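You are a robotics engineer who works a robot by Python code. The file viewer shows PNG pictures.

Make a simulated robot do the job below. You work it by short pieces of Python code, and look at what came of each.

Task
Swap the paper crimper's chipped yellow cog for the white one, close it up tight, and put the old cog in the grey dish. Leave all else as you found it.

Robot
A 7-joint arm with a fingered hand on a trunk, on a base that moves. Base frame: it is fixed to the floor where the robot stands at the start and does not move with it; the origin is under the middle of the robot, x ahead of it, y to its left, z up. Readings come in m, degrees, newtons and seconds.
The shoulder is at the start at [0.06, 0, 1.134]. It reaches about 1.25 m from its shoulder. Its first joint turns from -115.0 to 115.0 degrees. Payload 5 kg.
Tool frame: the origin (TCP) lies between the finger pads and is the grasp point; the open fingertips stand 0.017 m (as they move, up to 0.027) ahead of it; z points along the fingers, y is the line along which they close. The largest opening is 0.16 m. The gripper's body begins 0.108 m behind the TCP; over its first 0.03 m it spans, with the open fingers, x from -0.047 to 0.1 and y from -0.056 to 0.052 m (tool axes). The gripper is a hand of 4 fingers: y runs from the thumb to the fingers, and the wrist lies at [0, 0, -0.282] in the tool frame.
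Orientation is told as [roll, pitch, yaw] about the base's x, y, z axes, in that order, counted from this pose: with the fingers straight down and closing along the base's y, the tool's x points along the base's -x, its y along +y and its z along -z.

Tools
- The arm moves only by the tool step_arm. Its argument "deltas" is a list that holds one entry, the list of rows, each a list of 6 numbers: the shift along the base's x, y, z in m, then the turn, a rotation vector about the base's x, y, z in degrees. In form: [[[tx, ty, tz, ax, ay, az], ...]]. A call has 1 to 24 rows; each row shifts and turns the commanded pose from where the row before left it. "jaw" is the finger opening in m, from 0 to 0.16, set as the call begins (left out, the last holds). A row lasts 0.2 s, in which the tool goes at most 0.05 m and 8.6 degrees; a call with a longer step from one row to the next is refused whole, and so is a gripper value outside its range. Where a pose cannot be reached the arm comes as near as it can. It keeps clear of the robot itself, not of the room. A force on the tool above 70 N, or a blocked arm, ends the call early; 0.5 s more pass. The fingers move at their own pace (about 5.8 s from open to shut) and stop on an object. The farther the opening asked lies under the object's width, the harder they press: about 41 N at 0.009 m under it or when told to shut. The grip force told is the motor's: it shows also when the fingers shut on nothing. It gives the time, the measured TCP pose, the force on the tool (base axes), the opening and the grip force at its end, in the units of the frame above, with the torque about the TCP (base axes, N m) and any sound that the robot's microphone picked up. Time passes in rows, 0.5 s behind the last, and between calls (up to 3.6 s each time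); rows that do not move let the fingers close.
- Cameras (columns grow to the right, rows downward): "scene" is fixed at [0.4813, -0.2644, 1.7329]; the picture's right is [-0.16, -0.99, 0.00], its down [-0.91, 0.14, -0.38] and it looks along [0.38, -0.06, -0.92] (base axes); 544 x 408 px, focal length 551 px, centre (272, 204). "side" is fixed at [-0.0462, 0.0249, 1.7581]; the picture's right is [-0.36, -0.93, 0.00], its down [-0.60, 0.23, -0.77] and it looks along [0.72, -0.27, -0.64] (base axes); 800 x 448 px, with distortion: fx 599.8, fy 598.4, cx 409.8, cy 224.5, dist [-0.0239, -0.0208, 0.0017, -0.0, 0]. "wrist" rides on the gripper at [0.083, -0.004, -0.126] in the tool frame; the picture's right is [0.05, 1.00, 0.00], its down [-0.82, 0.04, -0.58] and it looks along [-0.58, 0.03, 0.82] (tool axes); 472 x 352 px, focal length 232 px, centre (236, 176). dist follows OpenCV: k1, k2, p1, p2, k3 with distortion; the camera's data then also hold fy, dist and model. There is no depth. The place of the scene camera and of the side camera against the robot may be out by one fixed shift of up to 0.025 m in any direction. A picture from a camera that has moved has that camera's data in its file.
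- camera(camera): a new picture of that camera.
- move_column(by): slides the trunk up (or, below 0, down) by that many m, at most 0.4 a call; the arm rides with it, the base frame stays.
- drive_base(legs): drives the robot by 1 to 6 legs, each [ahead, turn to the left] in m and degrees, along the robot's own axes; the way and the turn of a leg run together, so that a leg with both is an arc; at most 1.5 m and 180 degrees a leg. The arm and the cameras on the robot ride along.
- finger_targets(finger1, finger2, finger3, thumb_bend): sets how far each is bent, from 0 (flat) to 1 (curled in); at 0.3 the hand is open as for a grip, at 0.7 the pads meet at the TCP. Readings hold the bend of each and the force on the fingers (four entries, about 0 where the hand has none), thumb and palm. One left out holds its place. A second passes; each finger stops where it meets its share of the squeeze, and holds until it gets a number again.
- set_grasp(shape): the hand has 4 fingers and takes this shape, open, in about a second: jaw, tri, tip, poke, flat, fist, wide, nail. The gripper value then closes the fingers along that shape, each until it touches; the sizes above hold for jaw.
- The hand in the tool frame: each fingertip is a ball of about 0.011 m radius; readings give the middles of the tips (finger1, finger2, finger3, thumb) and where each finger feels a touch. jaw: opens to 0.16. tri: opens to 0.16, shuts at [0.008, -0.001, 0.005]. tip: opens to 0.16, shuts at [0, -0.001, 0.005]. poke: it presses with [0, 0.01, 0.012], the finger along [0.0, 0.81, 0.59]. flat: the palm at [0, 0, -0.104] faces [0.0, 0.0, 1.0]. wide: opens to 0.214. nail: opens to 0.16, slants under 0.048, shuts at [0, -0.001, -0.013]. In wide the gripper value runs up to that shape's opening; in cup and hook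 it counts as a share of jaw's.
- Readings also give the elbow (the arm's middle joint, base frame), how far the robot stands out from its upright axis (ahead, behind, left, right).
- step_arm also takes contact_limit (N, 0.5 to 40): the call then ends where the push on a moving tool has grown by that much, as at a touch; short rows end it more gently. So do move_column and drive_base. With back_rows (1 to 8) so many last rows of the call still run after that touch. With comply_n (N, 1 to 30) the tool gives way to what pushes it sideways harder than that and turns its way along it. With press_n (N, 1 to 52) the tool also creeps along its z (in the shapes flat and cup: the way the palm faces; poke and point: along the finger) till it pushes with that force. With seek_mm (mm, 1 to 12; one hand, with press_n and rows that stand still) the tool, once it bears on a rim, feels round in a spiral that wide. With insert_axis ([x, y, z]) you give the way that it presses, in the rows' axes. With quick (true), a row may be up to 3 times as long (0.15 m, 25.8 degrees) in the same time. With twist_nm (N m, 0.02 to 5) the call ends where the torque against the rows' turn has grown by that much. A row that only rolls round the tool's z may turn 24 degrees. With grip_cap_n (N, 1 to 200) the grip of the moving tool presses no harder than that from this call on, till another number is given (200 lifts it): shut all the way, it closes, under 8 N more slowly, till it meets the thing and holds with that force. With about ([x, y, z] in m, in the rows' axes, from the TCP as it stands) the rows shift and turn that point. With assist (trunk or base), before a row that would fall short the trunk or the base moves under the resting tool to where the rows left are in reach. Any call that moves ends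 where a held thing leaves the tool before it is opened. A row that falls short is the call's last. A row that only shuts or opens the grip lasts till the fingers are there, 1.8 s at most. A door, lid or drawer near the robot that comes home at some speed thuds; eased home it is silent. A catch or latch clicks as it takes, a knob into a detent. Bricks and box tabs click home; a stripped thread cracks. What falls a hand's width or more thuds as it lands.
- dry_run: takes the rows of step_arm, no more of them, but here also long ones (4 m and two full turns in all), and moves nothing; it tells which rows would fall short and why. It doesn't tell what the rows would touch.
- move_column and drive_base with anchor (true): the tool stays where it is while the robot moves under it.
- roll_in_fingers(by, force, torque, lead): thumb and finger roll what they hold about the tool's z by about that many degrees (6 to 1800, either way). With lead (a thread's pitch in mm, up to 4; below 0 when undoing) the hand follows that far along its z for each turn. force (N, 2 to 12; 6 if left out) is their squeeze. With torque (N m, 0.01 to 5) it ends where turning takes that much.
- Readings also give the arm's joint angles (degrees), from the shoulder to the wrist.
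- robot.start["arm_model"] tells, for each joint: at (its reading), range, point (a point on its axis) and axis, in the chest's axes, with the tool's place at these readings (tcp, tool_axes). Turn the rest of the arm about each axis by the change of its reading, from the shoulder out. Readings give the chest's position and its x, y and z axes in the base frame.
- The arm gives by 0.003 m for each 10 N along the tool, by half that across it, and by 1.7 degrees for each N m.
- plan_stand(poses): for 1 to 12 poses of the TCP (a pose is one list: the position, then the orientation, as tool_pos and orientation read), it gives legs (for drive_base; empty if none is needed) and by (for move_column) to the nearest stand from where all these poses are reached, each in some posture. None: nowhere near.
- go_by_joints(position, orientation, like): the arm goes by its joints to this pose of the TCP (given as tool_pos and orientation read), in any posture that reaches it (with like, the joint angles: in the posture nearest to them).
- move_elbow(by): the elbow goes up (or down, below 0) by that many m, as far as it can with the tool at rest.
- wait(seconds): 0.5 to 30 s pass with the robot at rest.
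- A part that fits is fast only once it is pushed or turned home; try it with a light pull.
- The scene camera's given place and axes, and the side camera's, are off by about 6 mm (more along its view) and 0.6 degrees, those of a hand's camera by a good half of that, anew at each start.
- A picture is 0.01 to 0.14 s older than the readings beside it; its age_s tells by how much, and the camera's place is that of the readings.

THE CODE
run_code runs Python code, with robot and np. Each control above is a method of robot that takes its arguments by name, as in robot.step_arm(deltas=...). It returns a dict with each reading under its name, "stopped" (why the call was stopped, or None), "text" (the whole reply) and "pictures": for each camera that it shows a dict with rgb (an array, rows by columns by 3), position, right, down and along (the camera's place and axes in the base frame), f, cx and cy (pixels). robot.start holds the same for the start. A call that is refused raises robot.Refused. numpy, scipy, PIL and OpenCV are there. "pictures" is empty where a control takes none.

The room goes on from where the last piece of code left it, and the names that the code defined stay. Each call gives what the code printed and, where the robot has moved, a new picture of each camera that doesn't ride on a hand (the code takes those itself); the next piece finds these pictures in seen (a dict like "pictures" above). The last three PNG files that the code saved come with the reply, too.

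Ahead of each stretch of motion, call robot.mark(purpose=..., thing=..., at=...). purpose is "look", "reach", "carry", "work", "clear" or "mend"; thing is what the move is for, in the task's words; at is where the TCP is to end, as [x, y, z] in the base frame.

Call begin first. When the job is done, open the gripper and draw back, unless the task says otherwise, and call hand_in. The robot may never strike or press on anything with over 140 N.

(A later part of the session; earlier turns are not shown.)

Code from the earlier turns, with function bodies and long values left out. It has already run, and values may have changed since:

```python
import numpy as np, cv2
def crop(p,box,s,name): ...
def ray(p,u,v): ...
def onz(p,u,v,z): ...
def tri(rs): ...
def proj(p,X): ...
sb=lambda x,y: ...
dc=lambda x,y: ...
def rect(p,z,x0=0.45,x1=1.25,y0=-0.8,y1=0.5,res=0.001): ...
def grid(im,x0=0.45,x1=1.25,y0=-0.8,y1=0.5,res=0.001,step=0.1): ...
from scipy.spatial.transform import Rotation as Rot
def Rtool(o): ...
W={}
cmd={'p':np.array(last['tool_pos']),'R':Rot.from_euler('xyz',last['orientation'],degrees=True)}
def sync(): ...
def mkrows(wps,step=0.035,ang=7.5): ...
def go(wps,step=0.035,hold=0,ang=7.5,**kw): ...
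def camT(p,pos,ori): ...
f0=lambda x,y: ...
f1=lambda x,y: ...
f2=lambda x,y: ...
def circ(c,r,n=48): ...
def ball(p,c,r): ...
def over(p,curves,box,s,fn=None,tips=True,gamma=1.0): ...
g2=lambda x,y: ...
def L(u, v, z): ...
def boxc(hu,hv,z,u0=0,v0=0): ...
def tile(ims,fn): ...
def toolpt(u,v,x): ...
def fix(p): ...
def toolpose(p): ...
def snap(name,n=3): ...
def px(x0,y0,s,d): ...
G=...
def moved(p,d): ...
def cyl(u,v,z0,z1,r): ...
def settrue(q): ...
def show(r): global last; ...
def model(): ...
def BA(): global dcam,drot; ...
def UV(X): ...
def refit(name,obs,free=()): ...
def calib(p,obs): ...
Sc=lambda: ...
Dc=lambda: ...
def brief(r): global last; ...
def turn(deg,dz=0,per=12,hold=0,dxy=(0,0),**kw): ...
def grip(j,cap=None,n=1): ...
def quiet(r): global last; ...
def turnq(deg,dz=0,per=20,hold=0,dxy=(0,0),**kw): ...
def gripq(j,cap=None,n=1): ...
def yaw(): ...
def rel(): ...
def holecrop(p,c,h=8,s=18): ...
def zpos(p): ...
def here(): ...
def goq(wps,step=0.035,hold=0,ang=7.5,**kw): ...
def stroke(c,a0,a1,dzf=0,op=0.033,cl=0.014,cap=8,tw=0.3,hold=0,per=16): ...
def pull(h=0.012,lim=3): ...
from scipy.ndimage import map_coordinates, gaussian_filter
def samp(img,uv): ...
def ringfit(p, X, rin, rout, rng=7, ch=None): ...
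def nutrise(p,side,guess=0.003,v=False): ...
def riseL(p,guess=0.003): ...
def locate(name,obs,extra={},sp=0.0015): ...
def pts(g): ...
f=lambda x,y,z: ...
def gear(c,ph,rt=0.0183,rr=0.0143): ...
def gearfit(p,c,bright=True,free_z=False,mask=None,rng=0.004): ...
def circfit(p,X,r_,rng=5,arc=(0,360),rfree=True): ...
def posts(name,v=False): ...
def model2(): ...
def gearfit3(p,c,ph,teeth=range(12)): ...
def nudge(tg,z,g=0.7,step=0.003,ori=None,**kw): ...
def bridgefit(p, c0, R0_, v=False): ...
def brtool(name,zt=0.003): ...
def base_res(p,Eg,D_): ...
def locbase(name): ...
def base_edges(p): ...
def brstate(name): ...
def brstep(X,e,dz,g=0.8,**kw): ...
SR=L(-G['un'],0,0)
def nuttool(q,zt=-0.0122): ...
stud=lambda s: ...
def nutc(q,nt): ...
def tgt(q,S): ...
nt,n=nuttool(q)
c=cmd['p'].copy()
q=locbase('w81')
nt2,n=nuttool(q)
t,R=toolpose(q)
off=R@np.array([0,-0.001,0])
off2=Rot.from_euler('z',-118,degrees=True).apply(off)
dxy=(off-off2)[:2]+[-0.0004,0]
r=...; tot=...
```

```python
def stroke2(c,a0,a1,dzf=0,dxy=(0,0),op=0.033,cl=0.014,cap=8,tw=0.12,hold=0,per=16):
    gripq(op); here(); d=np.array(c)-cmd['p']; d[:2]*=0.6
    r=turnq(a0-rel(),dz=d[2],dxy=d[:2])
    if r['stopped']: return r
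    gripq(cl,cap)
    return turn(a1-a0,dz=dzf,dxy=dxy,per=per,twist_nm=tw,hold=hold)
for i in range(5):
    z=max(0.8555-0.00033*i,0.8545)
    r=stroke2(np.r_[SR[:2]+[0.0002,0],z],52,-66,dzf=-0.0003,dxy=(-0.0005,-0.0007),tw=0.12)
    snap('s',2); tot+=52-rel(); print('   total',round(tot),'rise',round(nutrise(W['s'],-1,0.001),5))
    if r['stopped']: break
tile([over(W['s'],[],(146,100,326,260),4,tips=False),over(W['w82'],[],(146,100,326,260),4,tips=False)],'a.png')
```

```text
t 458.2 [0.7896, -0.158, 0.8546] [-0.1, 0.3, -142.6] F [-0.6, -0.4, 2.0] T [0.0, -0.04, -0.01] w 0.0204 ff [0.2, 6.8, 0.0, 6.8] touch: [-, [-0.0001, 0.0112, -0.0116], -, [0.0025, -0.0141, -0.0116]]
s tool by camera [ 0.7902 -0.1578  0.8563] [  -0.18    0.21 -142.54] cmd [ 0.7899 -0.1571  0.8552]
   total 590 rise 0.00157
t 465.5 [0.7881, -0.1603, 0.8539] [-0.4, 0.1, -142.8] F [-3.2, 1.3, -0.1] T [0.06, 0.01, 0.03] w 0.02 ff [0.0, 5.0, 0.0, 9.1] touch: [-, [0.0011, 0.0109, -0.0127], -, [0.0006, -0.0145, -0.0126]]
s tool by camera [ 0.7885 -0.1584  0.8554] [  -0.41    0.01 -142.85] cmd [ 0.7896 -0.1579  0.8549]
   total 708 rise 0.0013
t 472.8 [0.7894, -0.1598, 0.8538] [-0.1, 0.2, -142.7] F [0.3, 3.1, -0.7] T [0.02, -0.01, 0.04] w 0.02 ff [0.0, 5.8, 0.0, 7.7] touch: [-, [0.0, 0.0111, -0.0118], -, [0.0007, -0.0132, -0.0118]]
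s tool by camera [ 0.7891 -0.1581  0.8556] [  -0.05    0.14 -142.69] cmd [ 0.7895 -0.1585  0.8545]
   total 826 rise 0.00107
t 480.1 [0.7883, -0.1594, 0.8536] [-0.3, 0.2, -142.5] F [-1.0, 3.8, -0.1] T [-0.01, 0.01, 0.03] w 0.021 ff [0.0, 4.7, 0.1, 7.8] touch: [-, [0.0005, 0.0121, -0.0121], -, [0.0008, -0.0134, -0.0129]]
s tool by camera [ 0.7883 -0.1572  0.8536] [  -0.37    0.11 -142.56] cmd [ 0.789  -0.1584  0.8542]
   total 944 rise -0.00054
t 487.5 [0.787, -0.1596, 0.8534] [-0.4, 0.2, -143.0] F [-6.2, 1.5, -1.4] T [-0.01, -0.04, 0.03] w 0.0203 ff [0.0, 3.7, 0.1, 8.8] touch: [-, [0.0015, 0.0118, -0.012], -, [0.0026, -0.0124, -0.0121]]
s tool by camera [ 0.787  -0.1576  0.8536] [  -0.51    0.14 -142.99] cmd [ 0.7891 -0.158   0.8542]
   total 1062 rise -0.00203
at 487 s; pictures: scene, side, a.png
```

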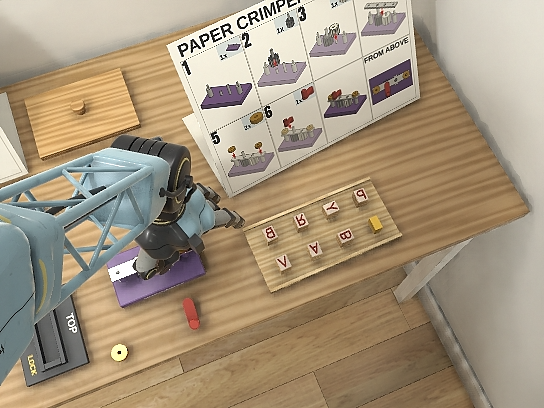

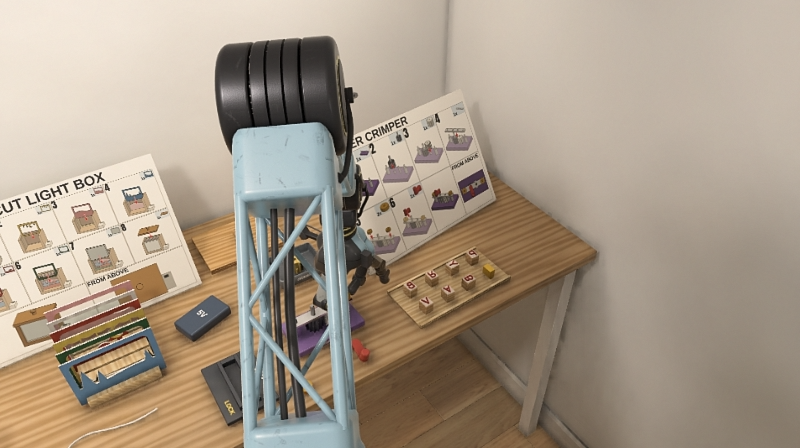

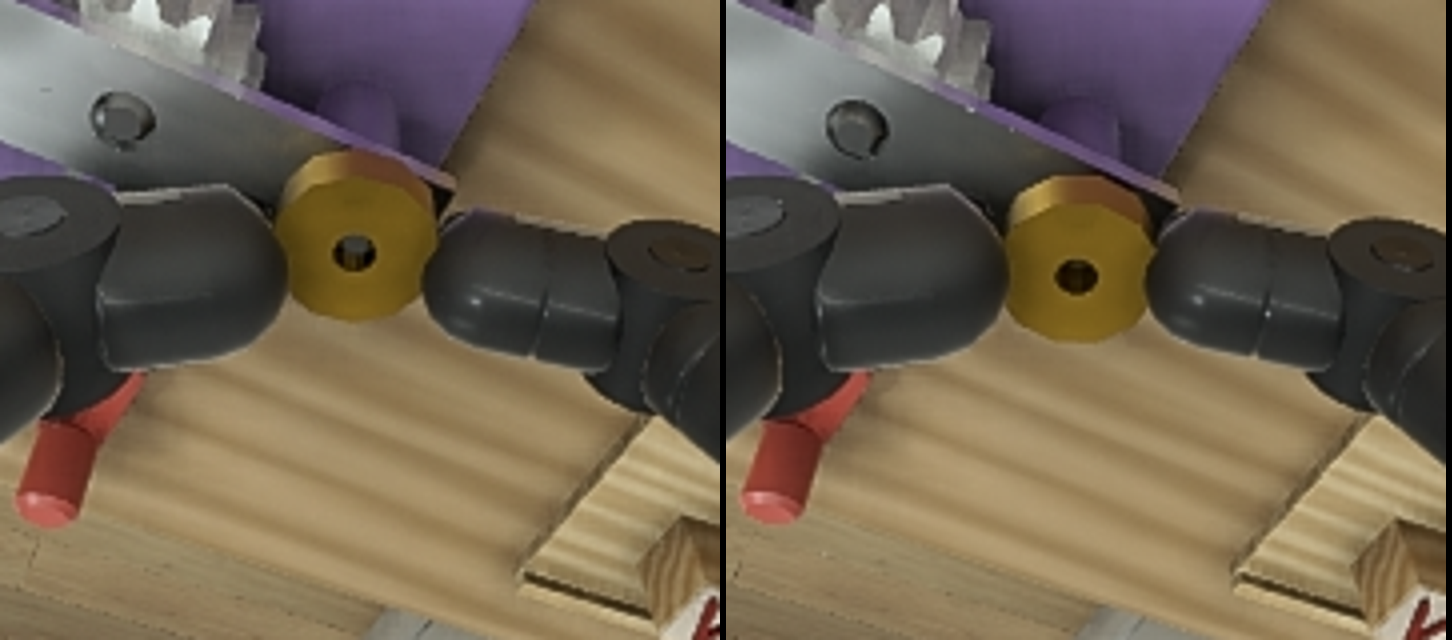

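```python
gripq(0.033); snap('w83'); print('rise',nutrise(W['w83'],-1,0.0,v=True)); q83=locbase('w83'); here()
d=np.r_[SR[:2]+[0.0002,0],0.8543]-cmd['p']; d[:2]*=0.8
r=turnq(52-rel(),dz=d[2],dxy=d[:2]); brief(r)
snap('w84'); print('rise',nutrise(W['w84'],-1,0.0,v=True)); q=locbase('w84')
mod=lambda s:cyl(s*G['un'],0,G['zn']+0.0013-0.0098,G['zn']+0.0013,0.0127)+[circ(L(s*G['un'],0,G['zn']+0.0013),0.00325),circ(L(-G['up'],0,G['zb']+0.0013),0.005)]
tile([over(q83,mod(-1),(166,100,306,220),6,tips=False),over(q,mod(-1),(166,100,306,220),6,tips=False)],'a.png')
tile([over(q83,[],(166,100,306,220),6,tips=False),over(q,[],(166,100,306,220),6,tips=False)],'b.png')
for k in('w11','w20'): print(k,toolpose(W[k])[0],W[k]['ori'])
tile([over(W['w11'],[],(166,100,306,220),6,tips=False),over(W['w20'],[],(166,100,306,220),6,tips=False)],'c.png')
```

```text
w83 tool by camera [ 0.7875 -0.1587  0.854 ] [  -0.41    0.21 -143.38] cmd [ 0.7891 -0.158   0.8542]
h [176.6383 130.3607] n [235.08   163.0897] shift [ 0.0005 -0.0009  0.    ] miss [ 0.0005 -0.0007]
rise -0.0016105460226731871
w83 uvz [-0.0564 -0.0035  0.8545] yaw -144.0 shift [ 0.0002 -0.0015  0.0004] n [13 17 30 14] cost 9.6
t 491.7 [0.7915, -0.1604, 0.8551] [-0.3, 0.0, -23.2] F [0.4, 0.4, 0.1] T [-0.05, -0.01, -0.02] w 0.0336 ff [0.0, 0.1, 0.1, 0.1]
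w84 tool by camera [ 0.7931 -0.1578  0.8547] [ -0.32   0.   -23.37] cmd [ 0.7896 -0.1575  0.8543]
h [289.6808 123.549 ] n [237.4443 165.9735] shift [-0.001  -0.0013  0.    ] miss [0.0002 0.0006]
rise 0.001492668845542
w84 uvz [-0.0566 -0.0004  0.8572] yaw -24.62 shift [-0.0026  0.0003  0.0024] n [ 8 22 26 26] cost 9.9
w11 [ 0.7927 -0.1782  0.8675] [  0.2  -0.1 -76.1]
w20 [ 0.7909 -0.1547  0.8675] [   0.    -0.1 -112.4]
at 492 s; pictures: scene, side, a.png, b.png, c.png
```

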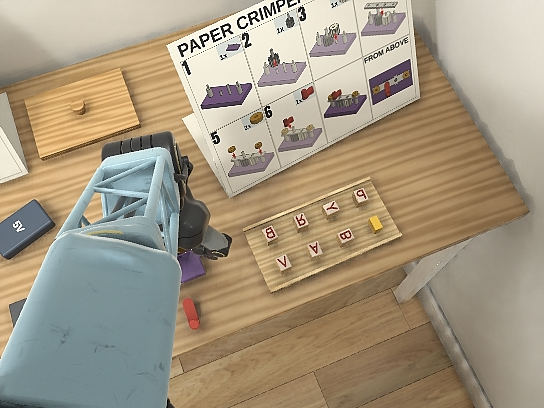

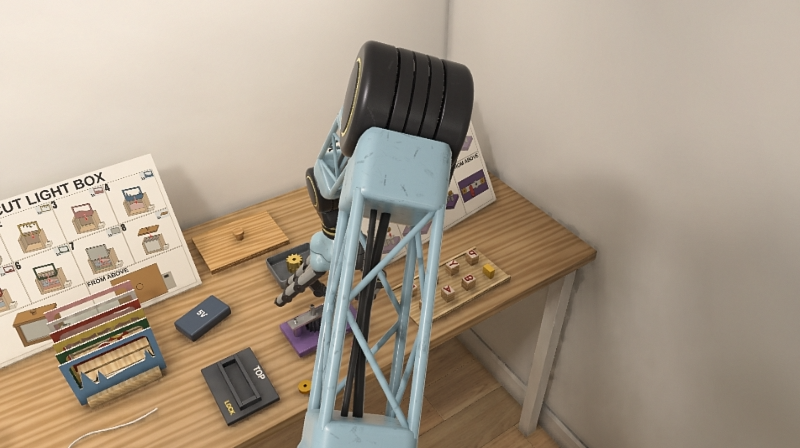

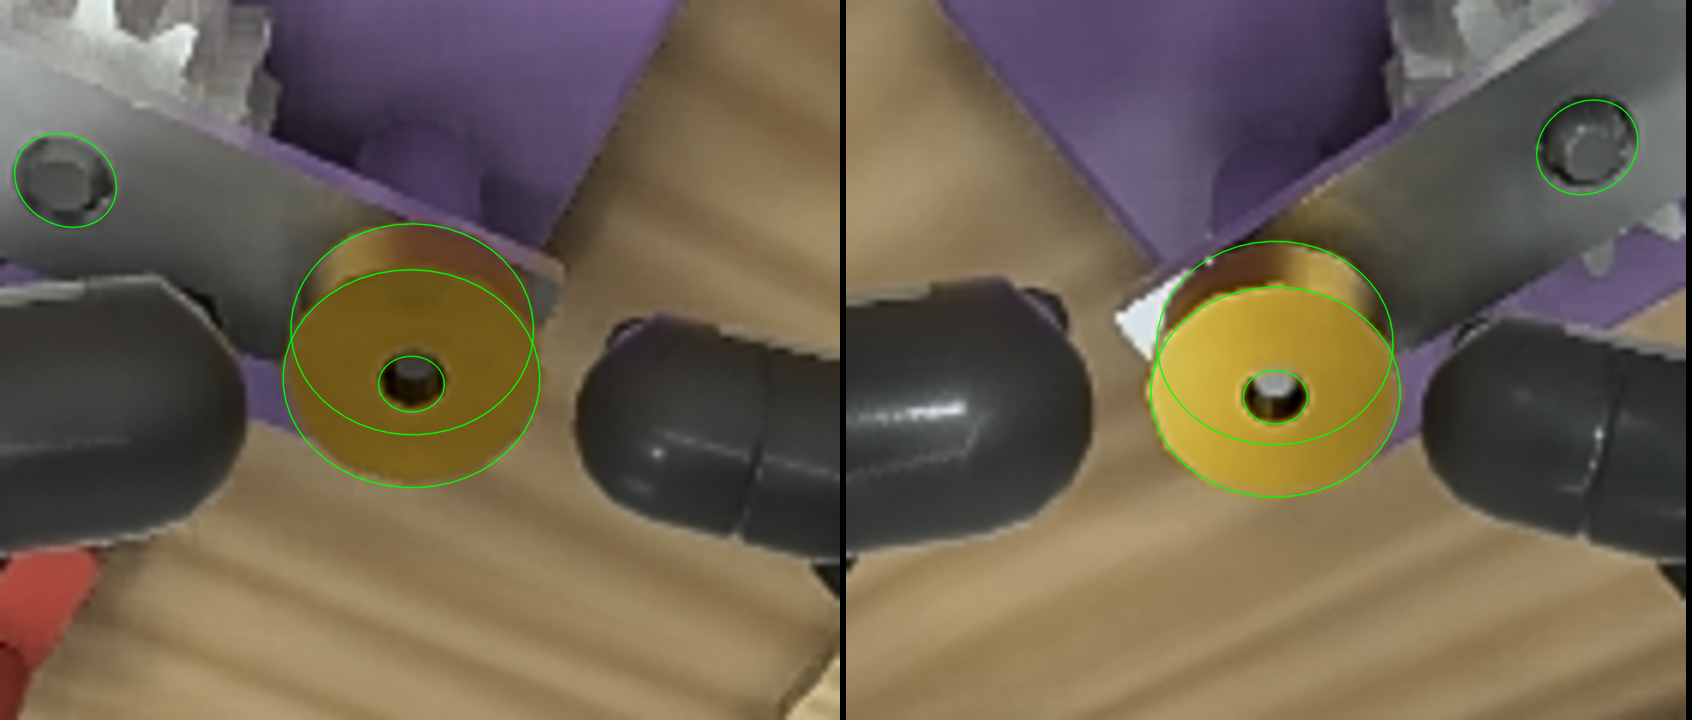

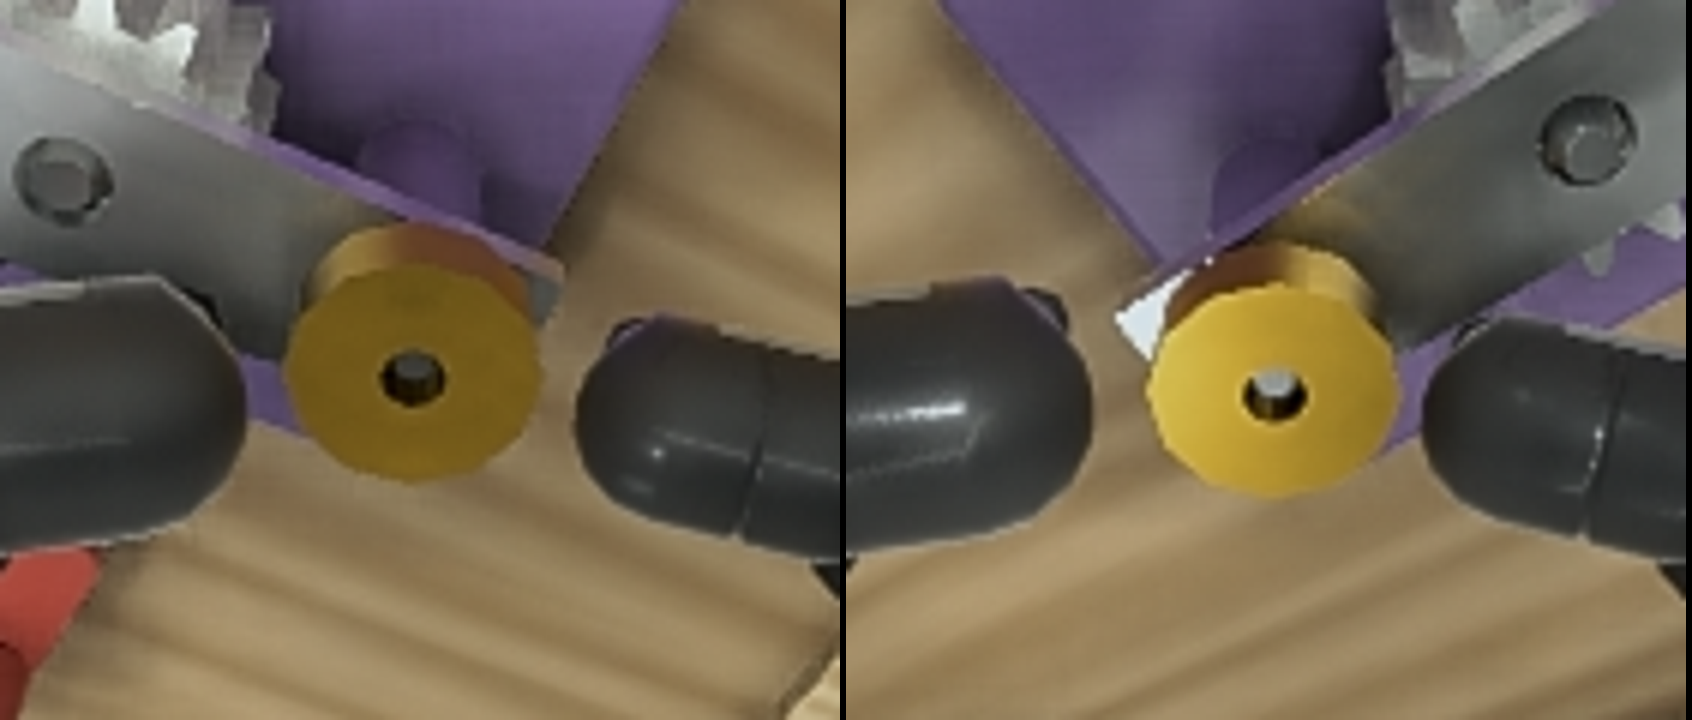

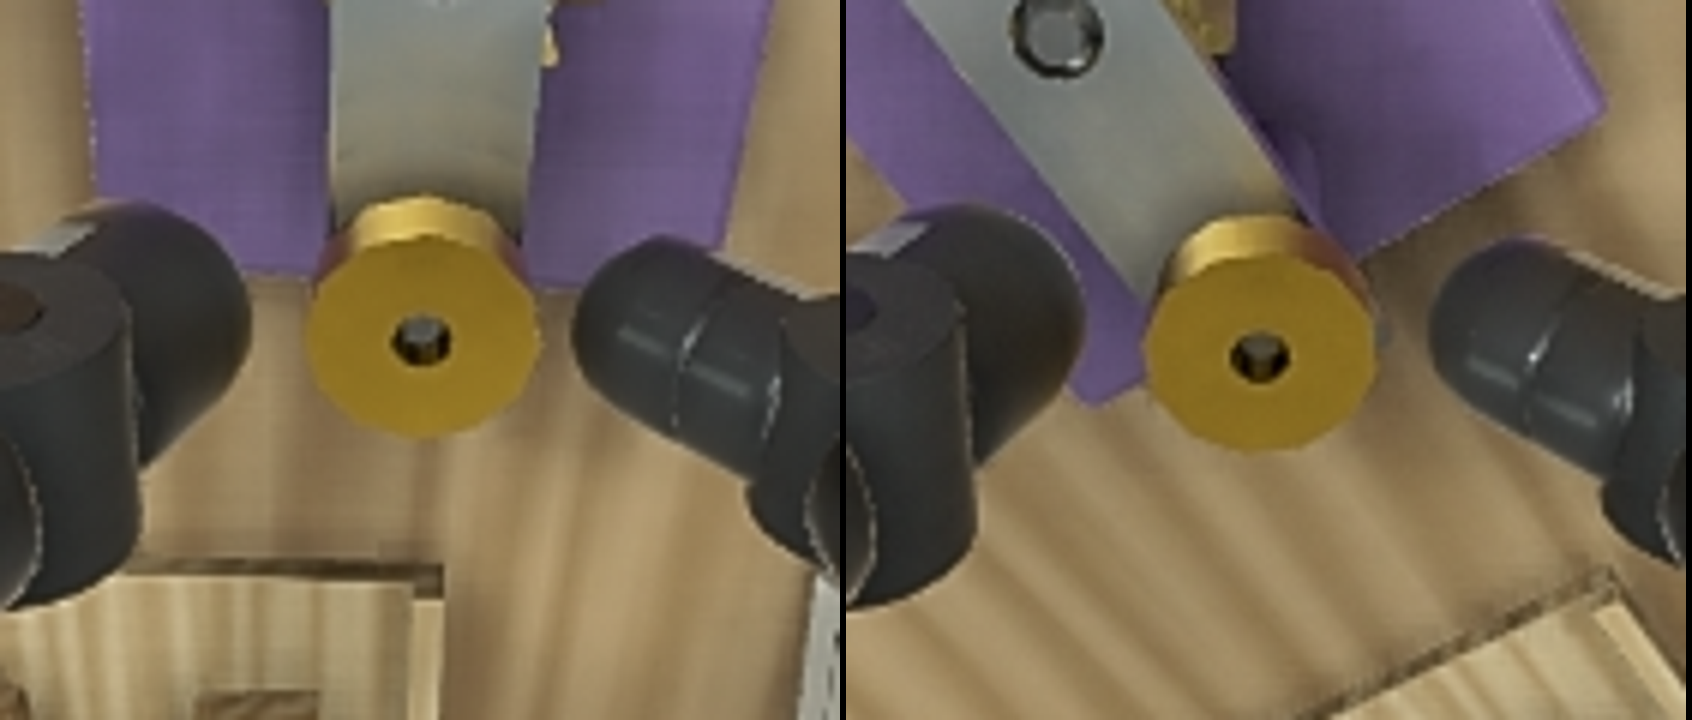

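```python
def ctr(S,z,yw):
    return np.r_[S[:2]+0.001*np.array([-np.sin(np.radians(yw)),np.cos(np.radians(yw))]),z]
rc=robot.camera(camera='wrist'); print([k for k in rc.keys()])
d=ctr(SR,0.8558,yaw())-cmd['p']; d[:2]*=0.7
r=goq([(cmd['p']+d,None)],step=0.002,hold=2,jaw=0.014,grip_cap_n=8); brief(r)
snap('s',2); q=locbase('s'); print(nuttool(q))
dxy=(ctr(SR,0,yaw()-60)-cmd['p'])[:2]*0.6; print(dxy)
r=turn(-60,per=6,dxy=dxy,twist_nm=0.1,hold=2); tot+=52-rel()
snap('s2',2); q2=locbase('s2'); print(tot,nuttool(q2))
tile([over(q,[],(166,100,306,220),6,tips=False),over(q2,[],(166,100,306,220),6,tips=False)],'b.png')
```

```text
['stopped', 'text', 'taken', 'pictures']
t 493.1 [0.7917, -0.157, 0.8532] [-0.3, 0.0, -23.3] F [2.2, 1.3, -0.2] T [0.0, 0.02, -0.03] w 0.0232 ff [0.1, 5.5, 0.0, 3.8] mean force: [0.21, 0.07, 0.09] touch: [-, [0.001, 0.0131, -0.0133], -, [0.0002, -0.0133, -0.0134]]
s tool by camera [ 0.7912 -0.1562  0.855 ] [ -0.29  -0.02 -23.35] cmd [ 0.7903 -0.1571  0.8558]
s uvz [-0.0545 -0.0001  0.855 ] yaw -24.85 shift [-0.0007  0.0011 -0.0001] n [ 9 22 24 27] cost 8.1
(array([ 0.0003, -0.0003, -0.0122]), array([234.2349, 169.0948]))
[ 0.0007 -0.0001]
t 495.7 [0.7919, -0.1581, 0.853] [-0.2, 0.2, -83.5] F [-1.7, -1.3, 0.1] T [0.0, 0.01, 0.03] w 0.0202 ff [0.0, 6.3, 0.0, 7.6] mean force: [-1.36, -0.35, 1.14] touch: [-, [-0.0003, 0.0109, -0.0118], -, [-0.0008, -0.0137, -0.0129]]
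s2 tool by camera [ 0.793  -0.1572  0.8551] [ -0.15   0.19 -83.46] cmd [ 0.7906 -0.157   0.855 ]
s2 uvz [-0.0559  0.0012  0.8557] yaw -84.43 shift [-0.0003 -0.0006  0.0005] n [ 0  1 27 29] cost 1.5
1122.4878609868617 (array([ 0.0019, -0.0013, -0.0122]), array([232.5986, 166.8063]))
at 496 s; pictures: scene, side, b.png
```

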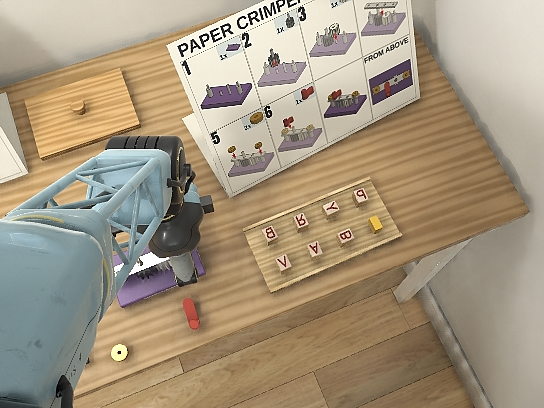

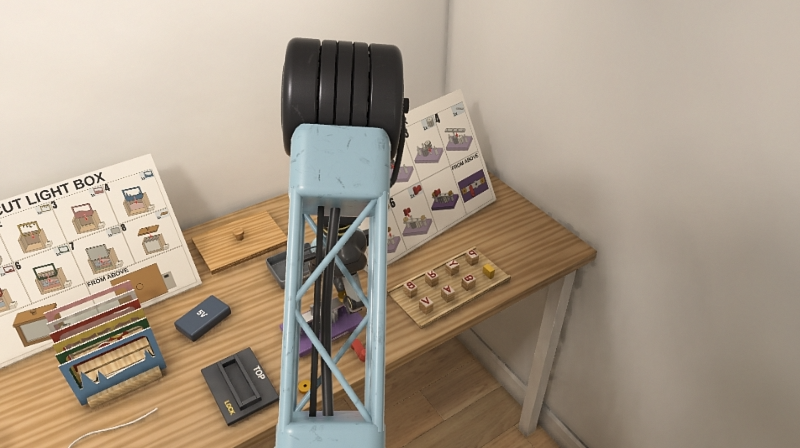

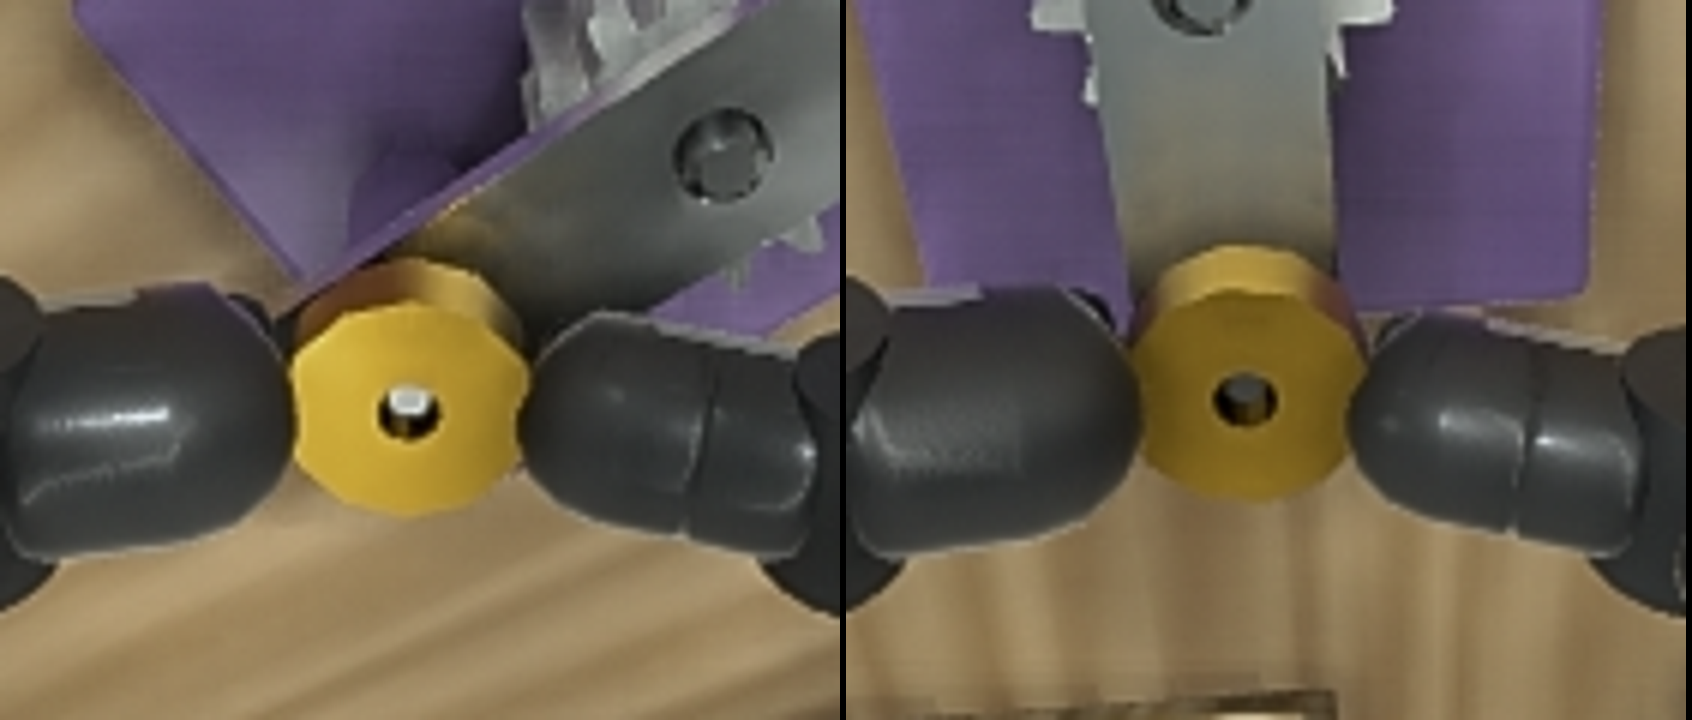

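```python
def phase(p,ztop=None):
    # 12-gon phase of the nut's top in base axes (deg mod 30), from its yellow outline on the far half
    t,R=toolpose(p); ztop=G['zn']+0.0013 if ztop is None else ztop
    n,_=ringfit(p,np.r_[(t+R@[0.0005,-0.001,0])[:2],ztop],0.0025,0.004,rng=9); X=onz(p,*n,ztop)
    im=p['rgb'].astype(float); g=gaussian_filter((im[...,0]-im[...,2])/(im[...,0]+im[...,2]+30),0.5)
    ax=np.degrees(np.arctan2(-R[1,0],-R[0,0]))
    A=np.radians(ax+np.arange(-60,60,1.5)); rr=np.arange(0.0108,0.0146,0.00005); out=[]
    for a in A:
        v=samp(g,proj(p,X+rr[:,None]*[np.cos(a),np.sin(a),0])); dv=np.maximum(-np.gradient(v),0)**2; out.append((dv*rr).sum()/dv.sum())
    out=np.array(out); B=np.stack([np.ones_like(A),np.cos(A),np.sin(A),np.cos(12*A),np.sin(12*A)],1); c=np.linalg.lstsq(B,out,rcond=None)[0]
    return round((np.degrees(np.arctan2(c[4],c[3]))/12)%30,1), round(np.hypot(c[3],c[4])*1000,2)
print(phase(W['w83']),phase(W['w84']),phase(W['s']),phase(W['s2']))
y0=yaw(); here(); y0=yaw()
r=turn(-46,per=6,dxy=(-0.0008,-0.0003),twist_nm=0.1,hold=2); tot+=y0-yaw()
snap('s3',2); q3=locbase('s3'); print(tot,nuttool(q3),phase(W['s3']))
tile([over(q2,[],(166,100,306,220),6,tips=False),over(q3,[],(166,100,306,220),6,tips=False)],'b.png')
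```

```text
(np.float64(6.7), np.float64(0.12)) (np.float64(9.1), np.float64(0.09)) (np.float64(10.2), np.float64(0.13)) (np.float64(18.1), np.float64(0.14))
t 497.8 [0.7921, -0.1579, 0.8528] [-0.2, 0.1, -129.3] F [-0.8, 0.5, 1.0] T [-0.02, 0.0, 0.11] w 0.0197 ff [0.0, 7.3, 0.0, 7.3] mean force: [-0.52, -0.96, 1.35] touch: [-, [-0.0009, 0.0118, -0.0118], -, [0.0007, -0.014, -0.0125]]
s3 tool by camera [ 0.7916 -0.1545  0.8545] [  -0.25    0.01 -129.44] cmd [ 0.7917 -0.1574  0.8546]
s3 uvz [-0.055   0.0015  0.8556] yaw -130.11 shift [ 0.0007 -0.0031  0.0011] n [ 2 19 27 21] cost 3.8
1168.4878609868617 (array([ 0.0001, -0.001 , -0.0122]), array([233.0619, 169.2215])) (np.float64(10.8), np.float64(0.17))
at 498 s; pictures: scene, side, b.png
```

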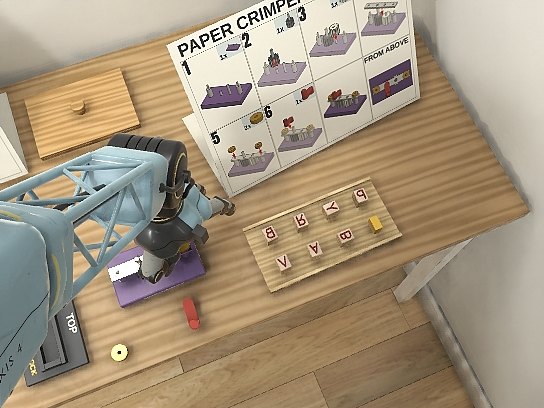

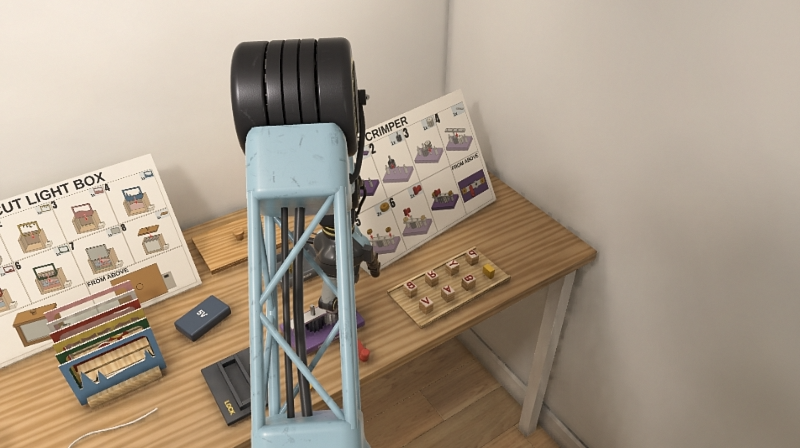

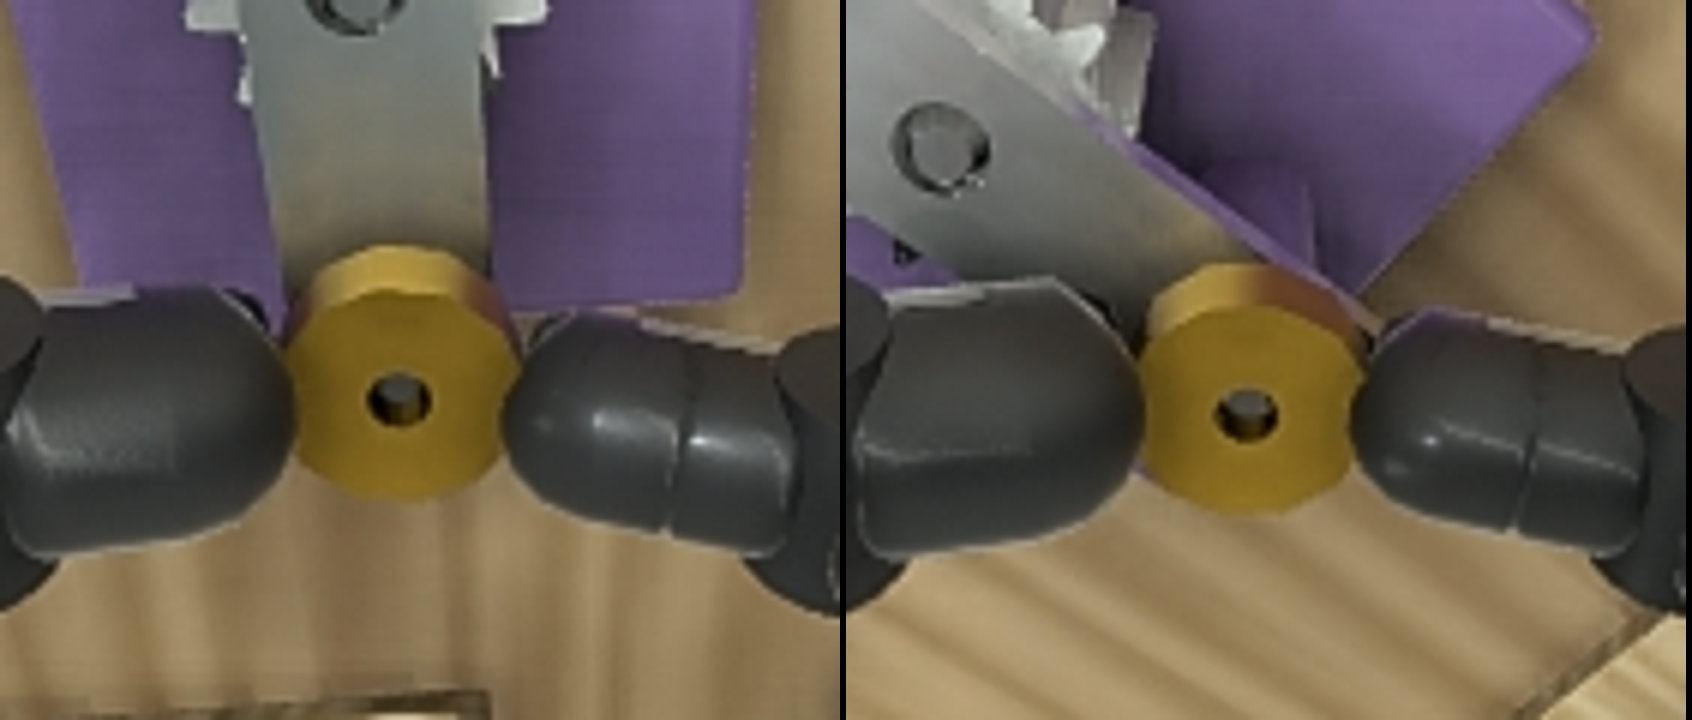

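```python
print('orig',phase(W['w11'],G['zn']))
here(); y0=yaw()
r=turn(-13,per=3.3,dxy=(-0.0002,-0.0002),twist_nm=0.1,hold=2); tot+=y0-yaw()
snap('s',2); q4=locbase('s'); print(tot,nuttool(q4),phase(W['s']))
tile([over(q3,[],(166,100,306,220),6,tips=False),over(q4,[],(166,100,306,220),6,tips=False)],'b.png')
```

```text
orig (np.float64(13.4), np.float64(0.13))
t 499.3 [0.7923, -0.1573, 0.854] [-0.2, 0.2, -142.0] F [3.1, -0.7, 2.6] T [-0.01, -0.01, 0.15] w 0.0201 ff [0.0, 9.2, 0.0, 6.6] mean force: [2.92, -1.2, 1.62] touch: [-, [-0.0005, 0.012, -0.0122], -, [-0.001, -0.0127, -0.0118]]
s tool by camera [ 0.7914 -0.1556  0.8542] [  -0.14    0.18 -142.2 ] cmd [ 0.7916 -0.1559  0.8541]
s uvz [-0.0546  0.0016  0.8549] yaw -142.73 shift [ 0.0008 -0.0016  0.0005] n [15 17 33 12] cost 8.3
1181.4878609868617 (array([-0.0003, -0.0002, -0.0122]), array([234.3676, 169.9305])) (np.float64(2.2), np.float64(0.12))
at 499 s; pictures: scene, side, b.png
```

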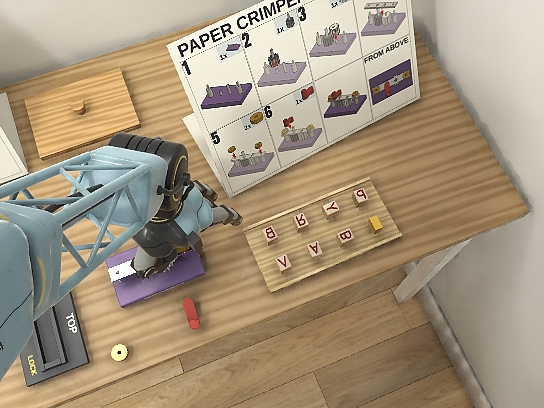

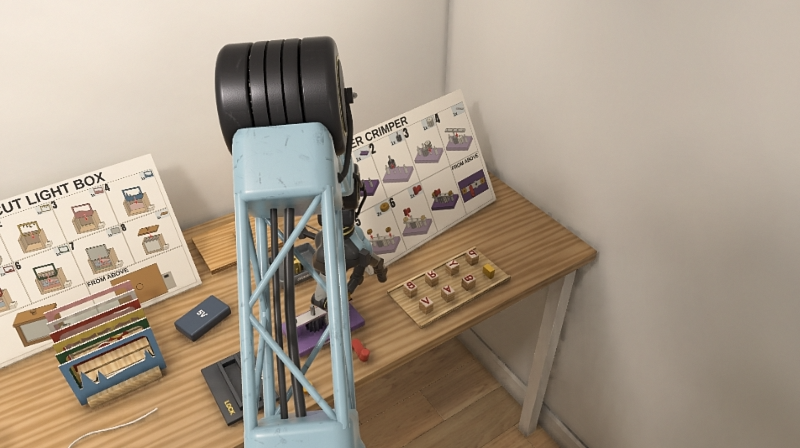

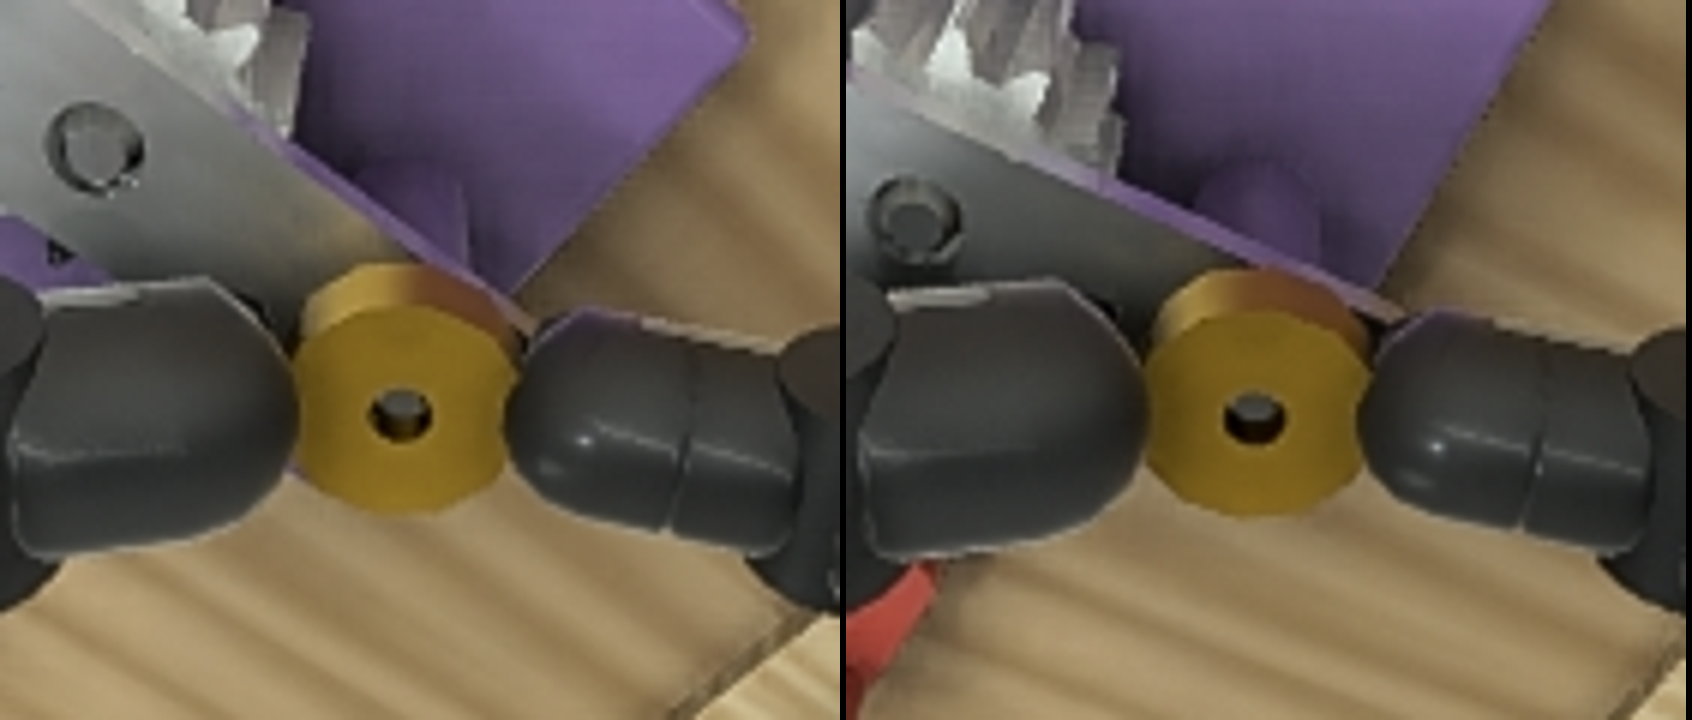

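```python
grip(0.033)
snap('w85',4); q5=locbase('w85'); print(phase(W['w85']),phase(q5),phase(q4),phase(q3),phase(q2))
for k in ['w11','w12','w13','w14','w15','w16','w17','w18','w19','w20','w21','w22','w30a','w30','w31']:
    try: print(k,toolpose(W[k])[0],W[k]['ori'],round(W[k]['tips'][1][1]-W[k]['tips'][3][1],4),phase(W[k],G['zn']))
    except Exception as e: print(k,e)
tile([over(q4,[],(166,100,306,220),6,tips=False),over(q5,[],(166,100,306,220),6,tips=False)],'b.png')
```

```text
t 500.8 [0.7912, -0.1585, 0.8537] [-0.2, 0.3, -142.3] F [0.8, 0.1, -0.1] T [-0.01, -0.01, 0.02] w 0.0334 ff [0.1, 0.1, 0.0, 0.0] mean force: [0.62, -0.35, 1.22]
w85 tool by camera [ 0.7908 -0.1557  0.8539] [  -0.15    0.18 -142.32] cmd [ 0.7915 -0.1567  0.8549]
w85 uvz [-0.0545  0.0009  0.8547] yaw -142.96 shift [ 0.0009 -0.0016  0.0006] n [15 15 33 13] cost 10.9
(np.float64(3.3), np.float64(0.13)) (np.float64(2.7), np.float64(0.13)) (np.float64(1.7), np.float64(0.12)) (np.float64(10.2), np.float64(0.17)) (np.float64(17.2), np.float64(0.15))
w11 [ 0.7927 -0.1782  0.8675] [  0.2  -0.1 -76.1] 0.0569 (np.float64(13.4), np.float64(0.13))
code114:9: RuntimeWarning: invalid value encountered in scalar divide
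  v=samp(g,proj(p,X+rr[:,None]*[np.cos(a),np.sin(a),0])); dv=np.maximum(-np.gradient(v),0)**2; out.append((dv*rr).sum()/dv.sum())
w12 [ 0.7861 -0.1728  0.8907] [ -2.   -3.  156.2] 0.1817 (np.float64(nan), np.float64(nan))
w13 [ 0.8222 -0.0981  0.9007] [   0.7   -0.3 -101.7] 0.0623 (np.float64(nan), np.float64(nan))
w14 [ 0.8228 -0.0988  0.8566] [   0.1    0.2 -101.8] 0.0623 (np.float64(nan), np.float64(nan))
w15 [ 0.8248 -0.0991  0.8682] [   0.3    0.2 -101.8] 0.0254 (np.float64(nan), np.float64(nan))
w16 [ 0.8233 -0.1003  0.8497] [   0.     0.2 -101.1] 0.1287 (np.float64(nan), np.float64(nan))
w17 [ 0.8235 -0.0992  0.8238] [   0.2    0.2 -101.2] 0.1069 (np.float64(nan), np.float64(nan))
w18 [ 0.7766 -0.1023  0.8225] [  0.4  -0.2 -75.9] 0.1078 (np.float64(0.8), np.float64(0.5))
w19 [ 0.7906 -0.1578  0.889 ] [  -0.1   -0.1 -112.5] 0.063 (np.float64(3.2), np.float64(0.07))
w20 [ 0.7909 -0.1547  0.8675] [   0.    -0.1 -112.4] 0.0611 (np.float64(2.3), np.float64(0.13))
w21 [ 0.7912 -0.1547  0.867 ] [  -0.1   -0.1 -112.4] 0.0459 (np.float64(2.8), np.float64(0.12))
w22 [ 0.792  -0.1552  0.8676] [  0.   -0.2 -40.5] 0.044 (np.float64(29.6), np.float64(0.04))
w30a [ 0.7598 -0.0536  0.8957] [ -0.1   0.1 -85.2] 0.056 (np.float64(16.2), np.float64(0.07))
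w30 [ 0.7651 -0.0482  0.8735] [  -0.4    0.1 -126.8] 0.056 (np.float64(7.5), np.float64(0.11))
w31 [ 0.7656 -0.0504  0.8526] [   0.     0.3 -129.4] 0.0431 (np.float64(7.4), np.float64(0.08))
at 501 s; pictures: scene, side, b.png
```

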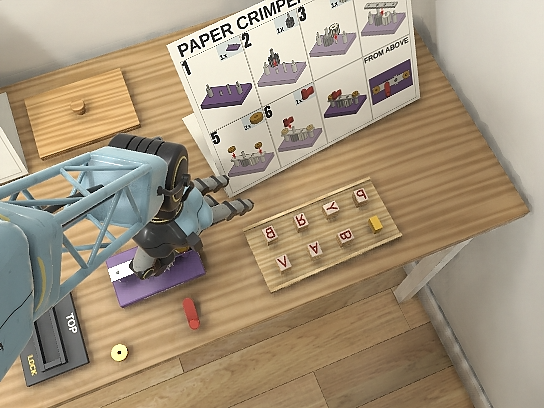

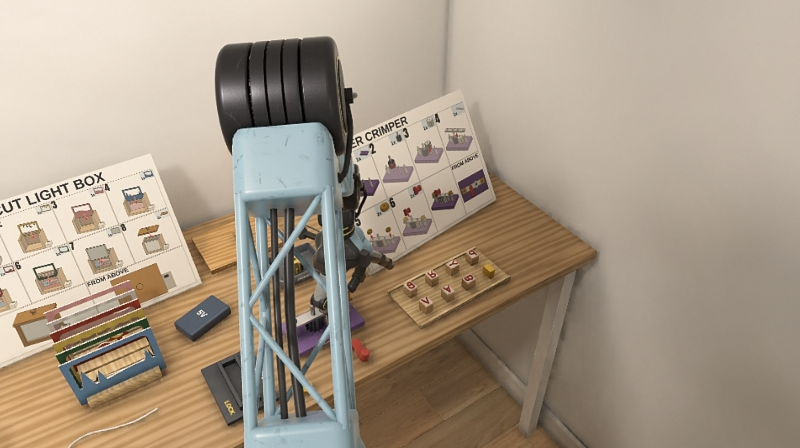

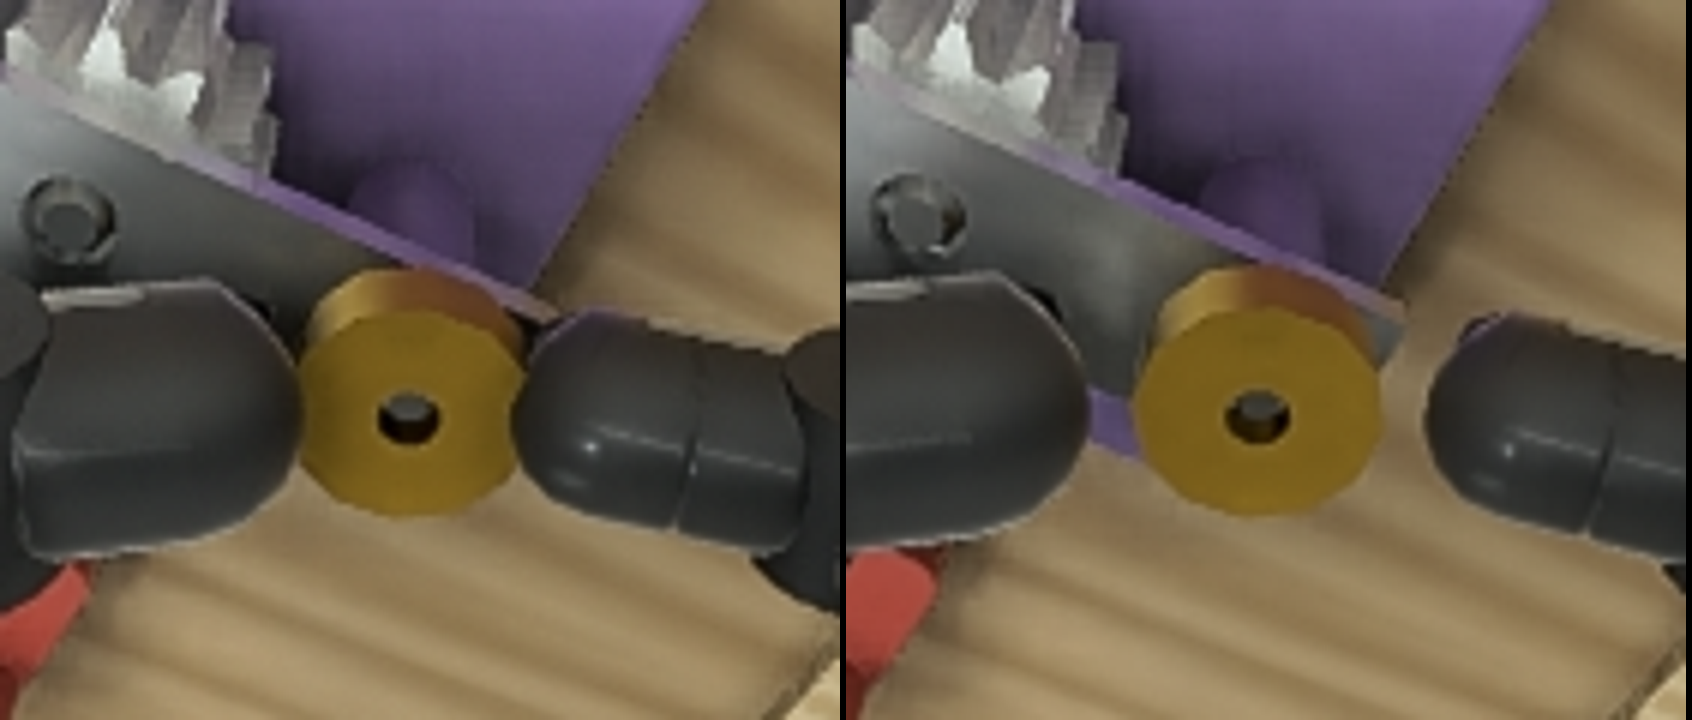

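```python
here()
r=turnq(40,dxy=(-0.0005,0.0002),dz=0.0002); brief(r)
snap('s',2); q=locbase('s'); print(nuttool(q),phase(q))
grip(0.012,12); here()
r=turn(-36,per=3,twist_nm=0.2,hold=2)
snap('s2',2); q2=locbase('s2'); print(nuttool(q2),phase(q2))
tile([over(q,[],(166,100,306,220),6,tips=False),over(q2,[],(166,100,306,220),6,tips=False)],'b.png')
```

```text
t 501.8 [0.789, -0.1578, 0.8526] [-0.1, 0.1, -102.1] F [0.0, 0.2, -0.6] T [-0.04, 0.02, 0.0] w 0.0331 ff [0.0, 0.1, 0.0, 0.0]
s tool by camera [ 0.79   -0.1557  0.8544] [  -0.13    0.03 -102.23] cmd [ 0.7905 -0.1564  0.8545]
s uvz [-0.0543 -0.0003  0.8544] yaw -103.0 shift [ 0.0007 -0.0013 -0.    ] n [ 0 20 25 31] cost 6.5
(array([-0.0001,  0.0004, -0.0122]), array([235.3577, 169.7012])) (np.float64(1.9), np.float64(0.11))
t 503.1 [0.7919, -0.1588, 0.8524] [-0.1, 0.1, -102.5] F [2.2, -0.6, 0.3] T [0.0, 0.02, 0.04] w 0.0199 ff [0.0, 10.5, 0.0, 7.9] mean force: [0.94, -0.22, 0.19] touch: [-, [0.0006, 0.012, -0.0123], -, [0.0004, -0.0132, -0.0126]]
t 507.7 [0.7922, -0.159, 0.8528] [-0.2, 0.2, -138.5] F [1.4, 0.1, 0.0] T [0.01, 0.05, 0.03] w 0.0196 ff [0.0, 11.3, 0.1, 10.7] mean force: [0.32, -0.54, 0.9] touch: [-, [0.0013, 0.0125, -0.0122], -, [-0.0017, -0.0136, -0.013]]
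s2 tool by camera [ 0.7925 -0.1557  0.8537] [  -0.26    0.22 -138.45] cmd [ 0.7917 -0.1569  0.8533]
s2 uvz [-0.0555  0.0013  0.8543] yaw -139.07 shift [-0.0002 -0.0024  0.0005] n [12 19 30 14] cost 8.0
(array([-0.0002, -0.001 , -0.0122]), array([233.0343, 169.6719])) (np.float64(21.6), np.float64(0.13))
at 508 s; pictures: scene, side, b.png
```

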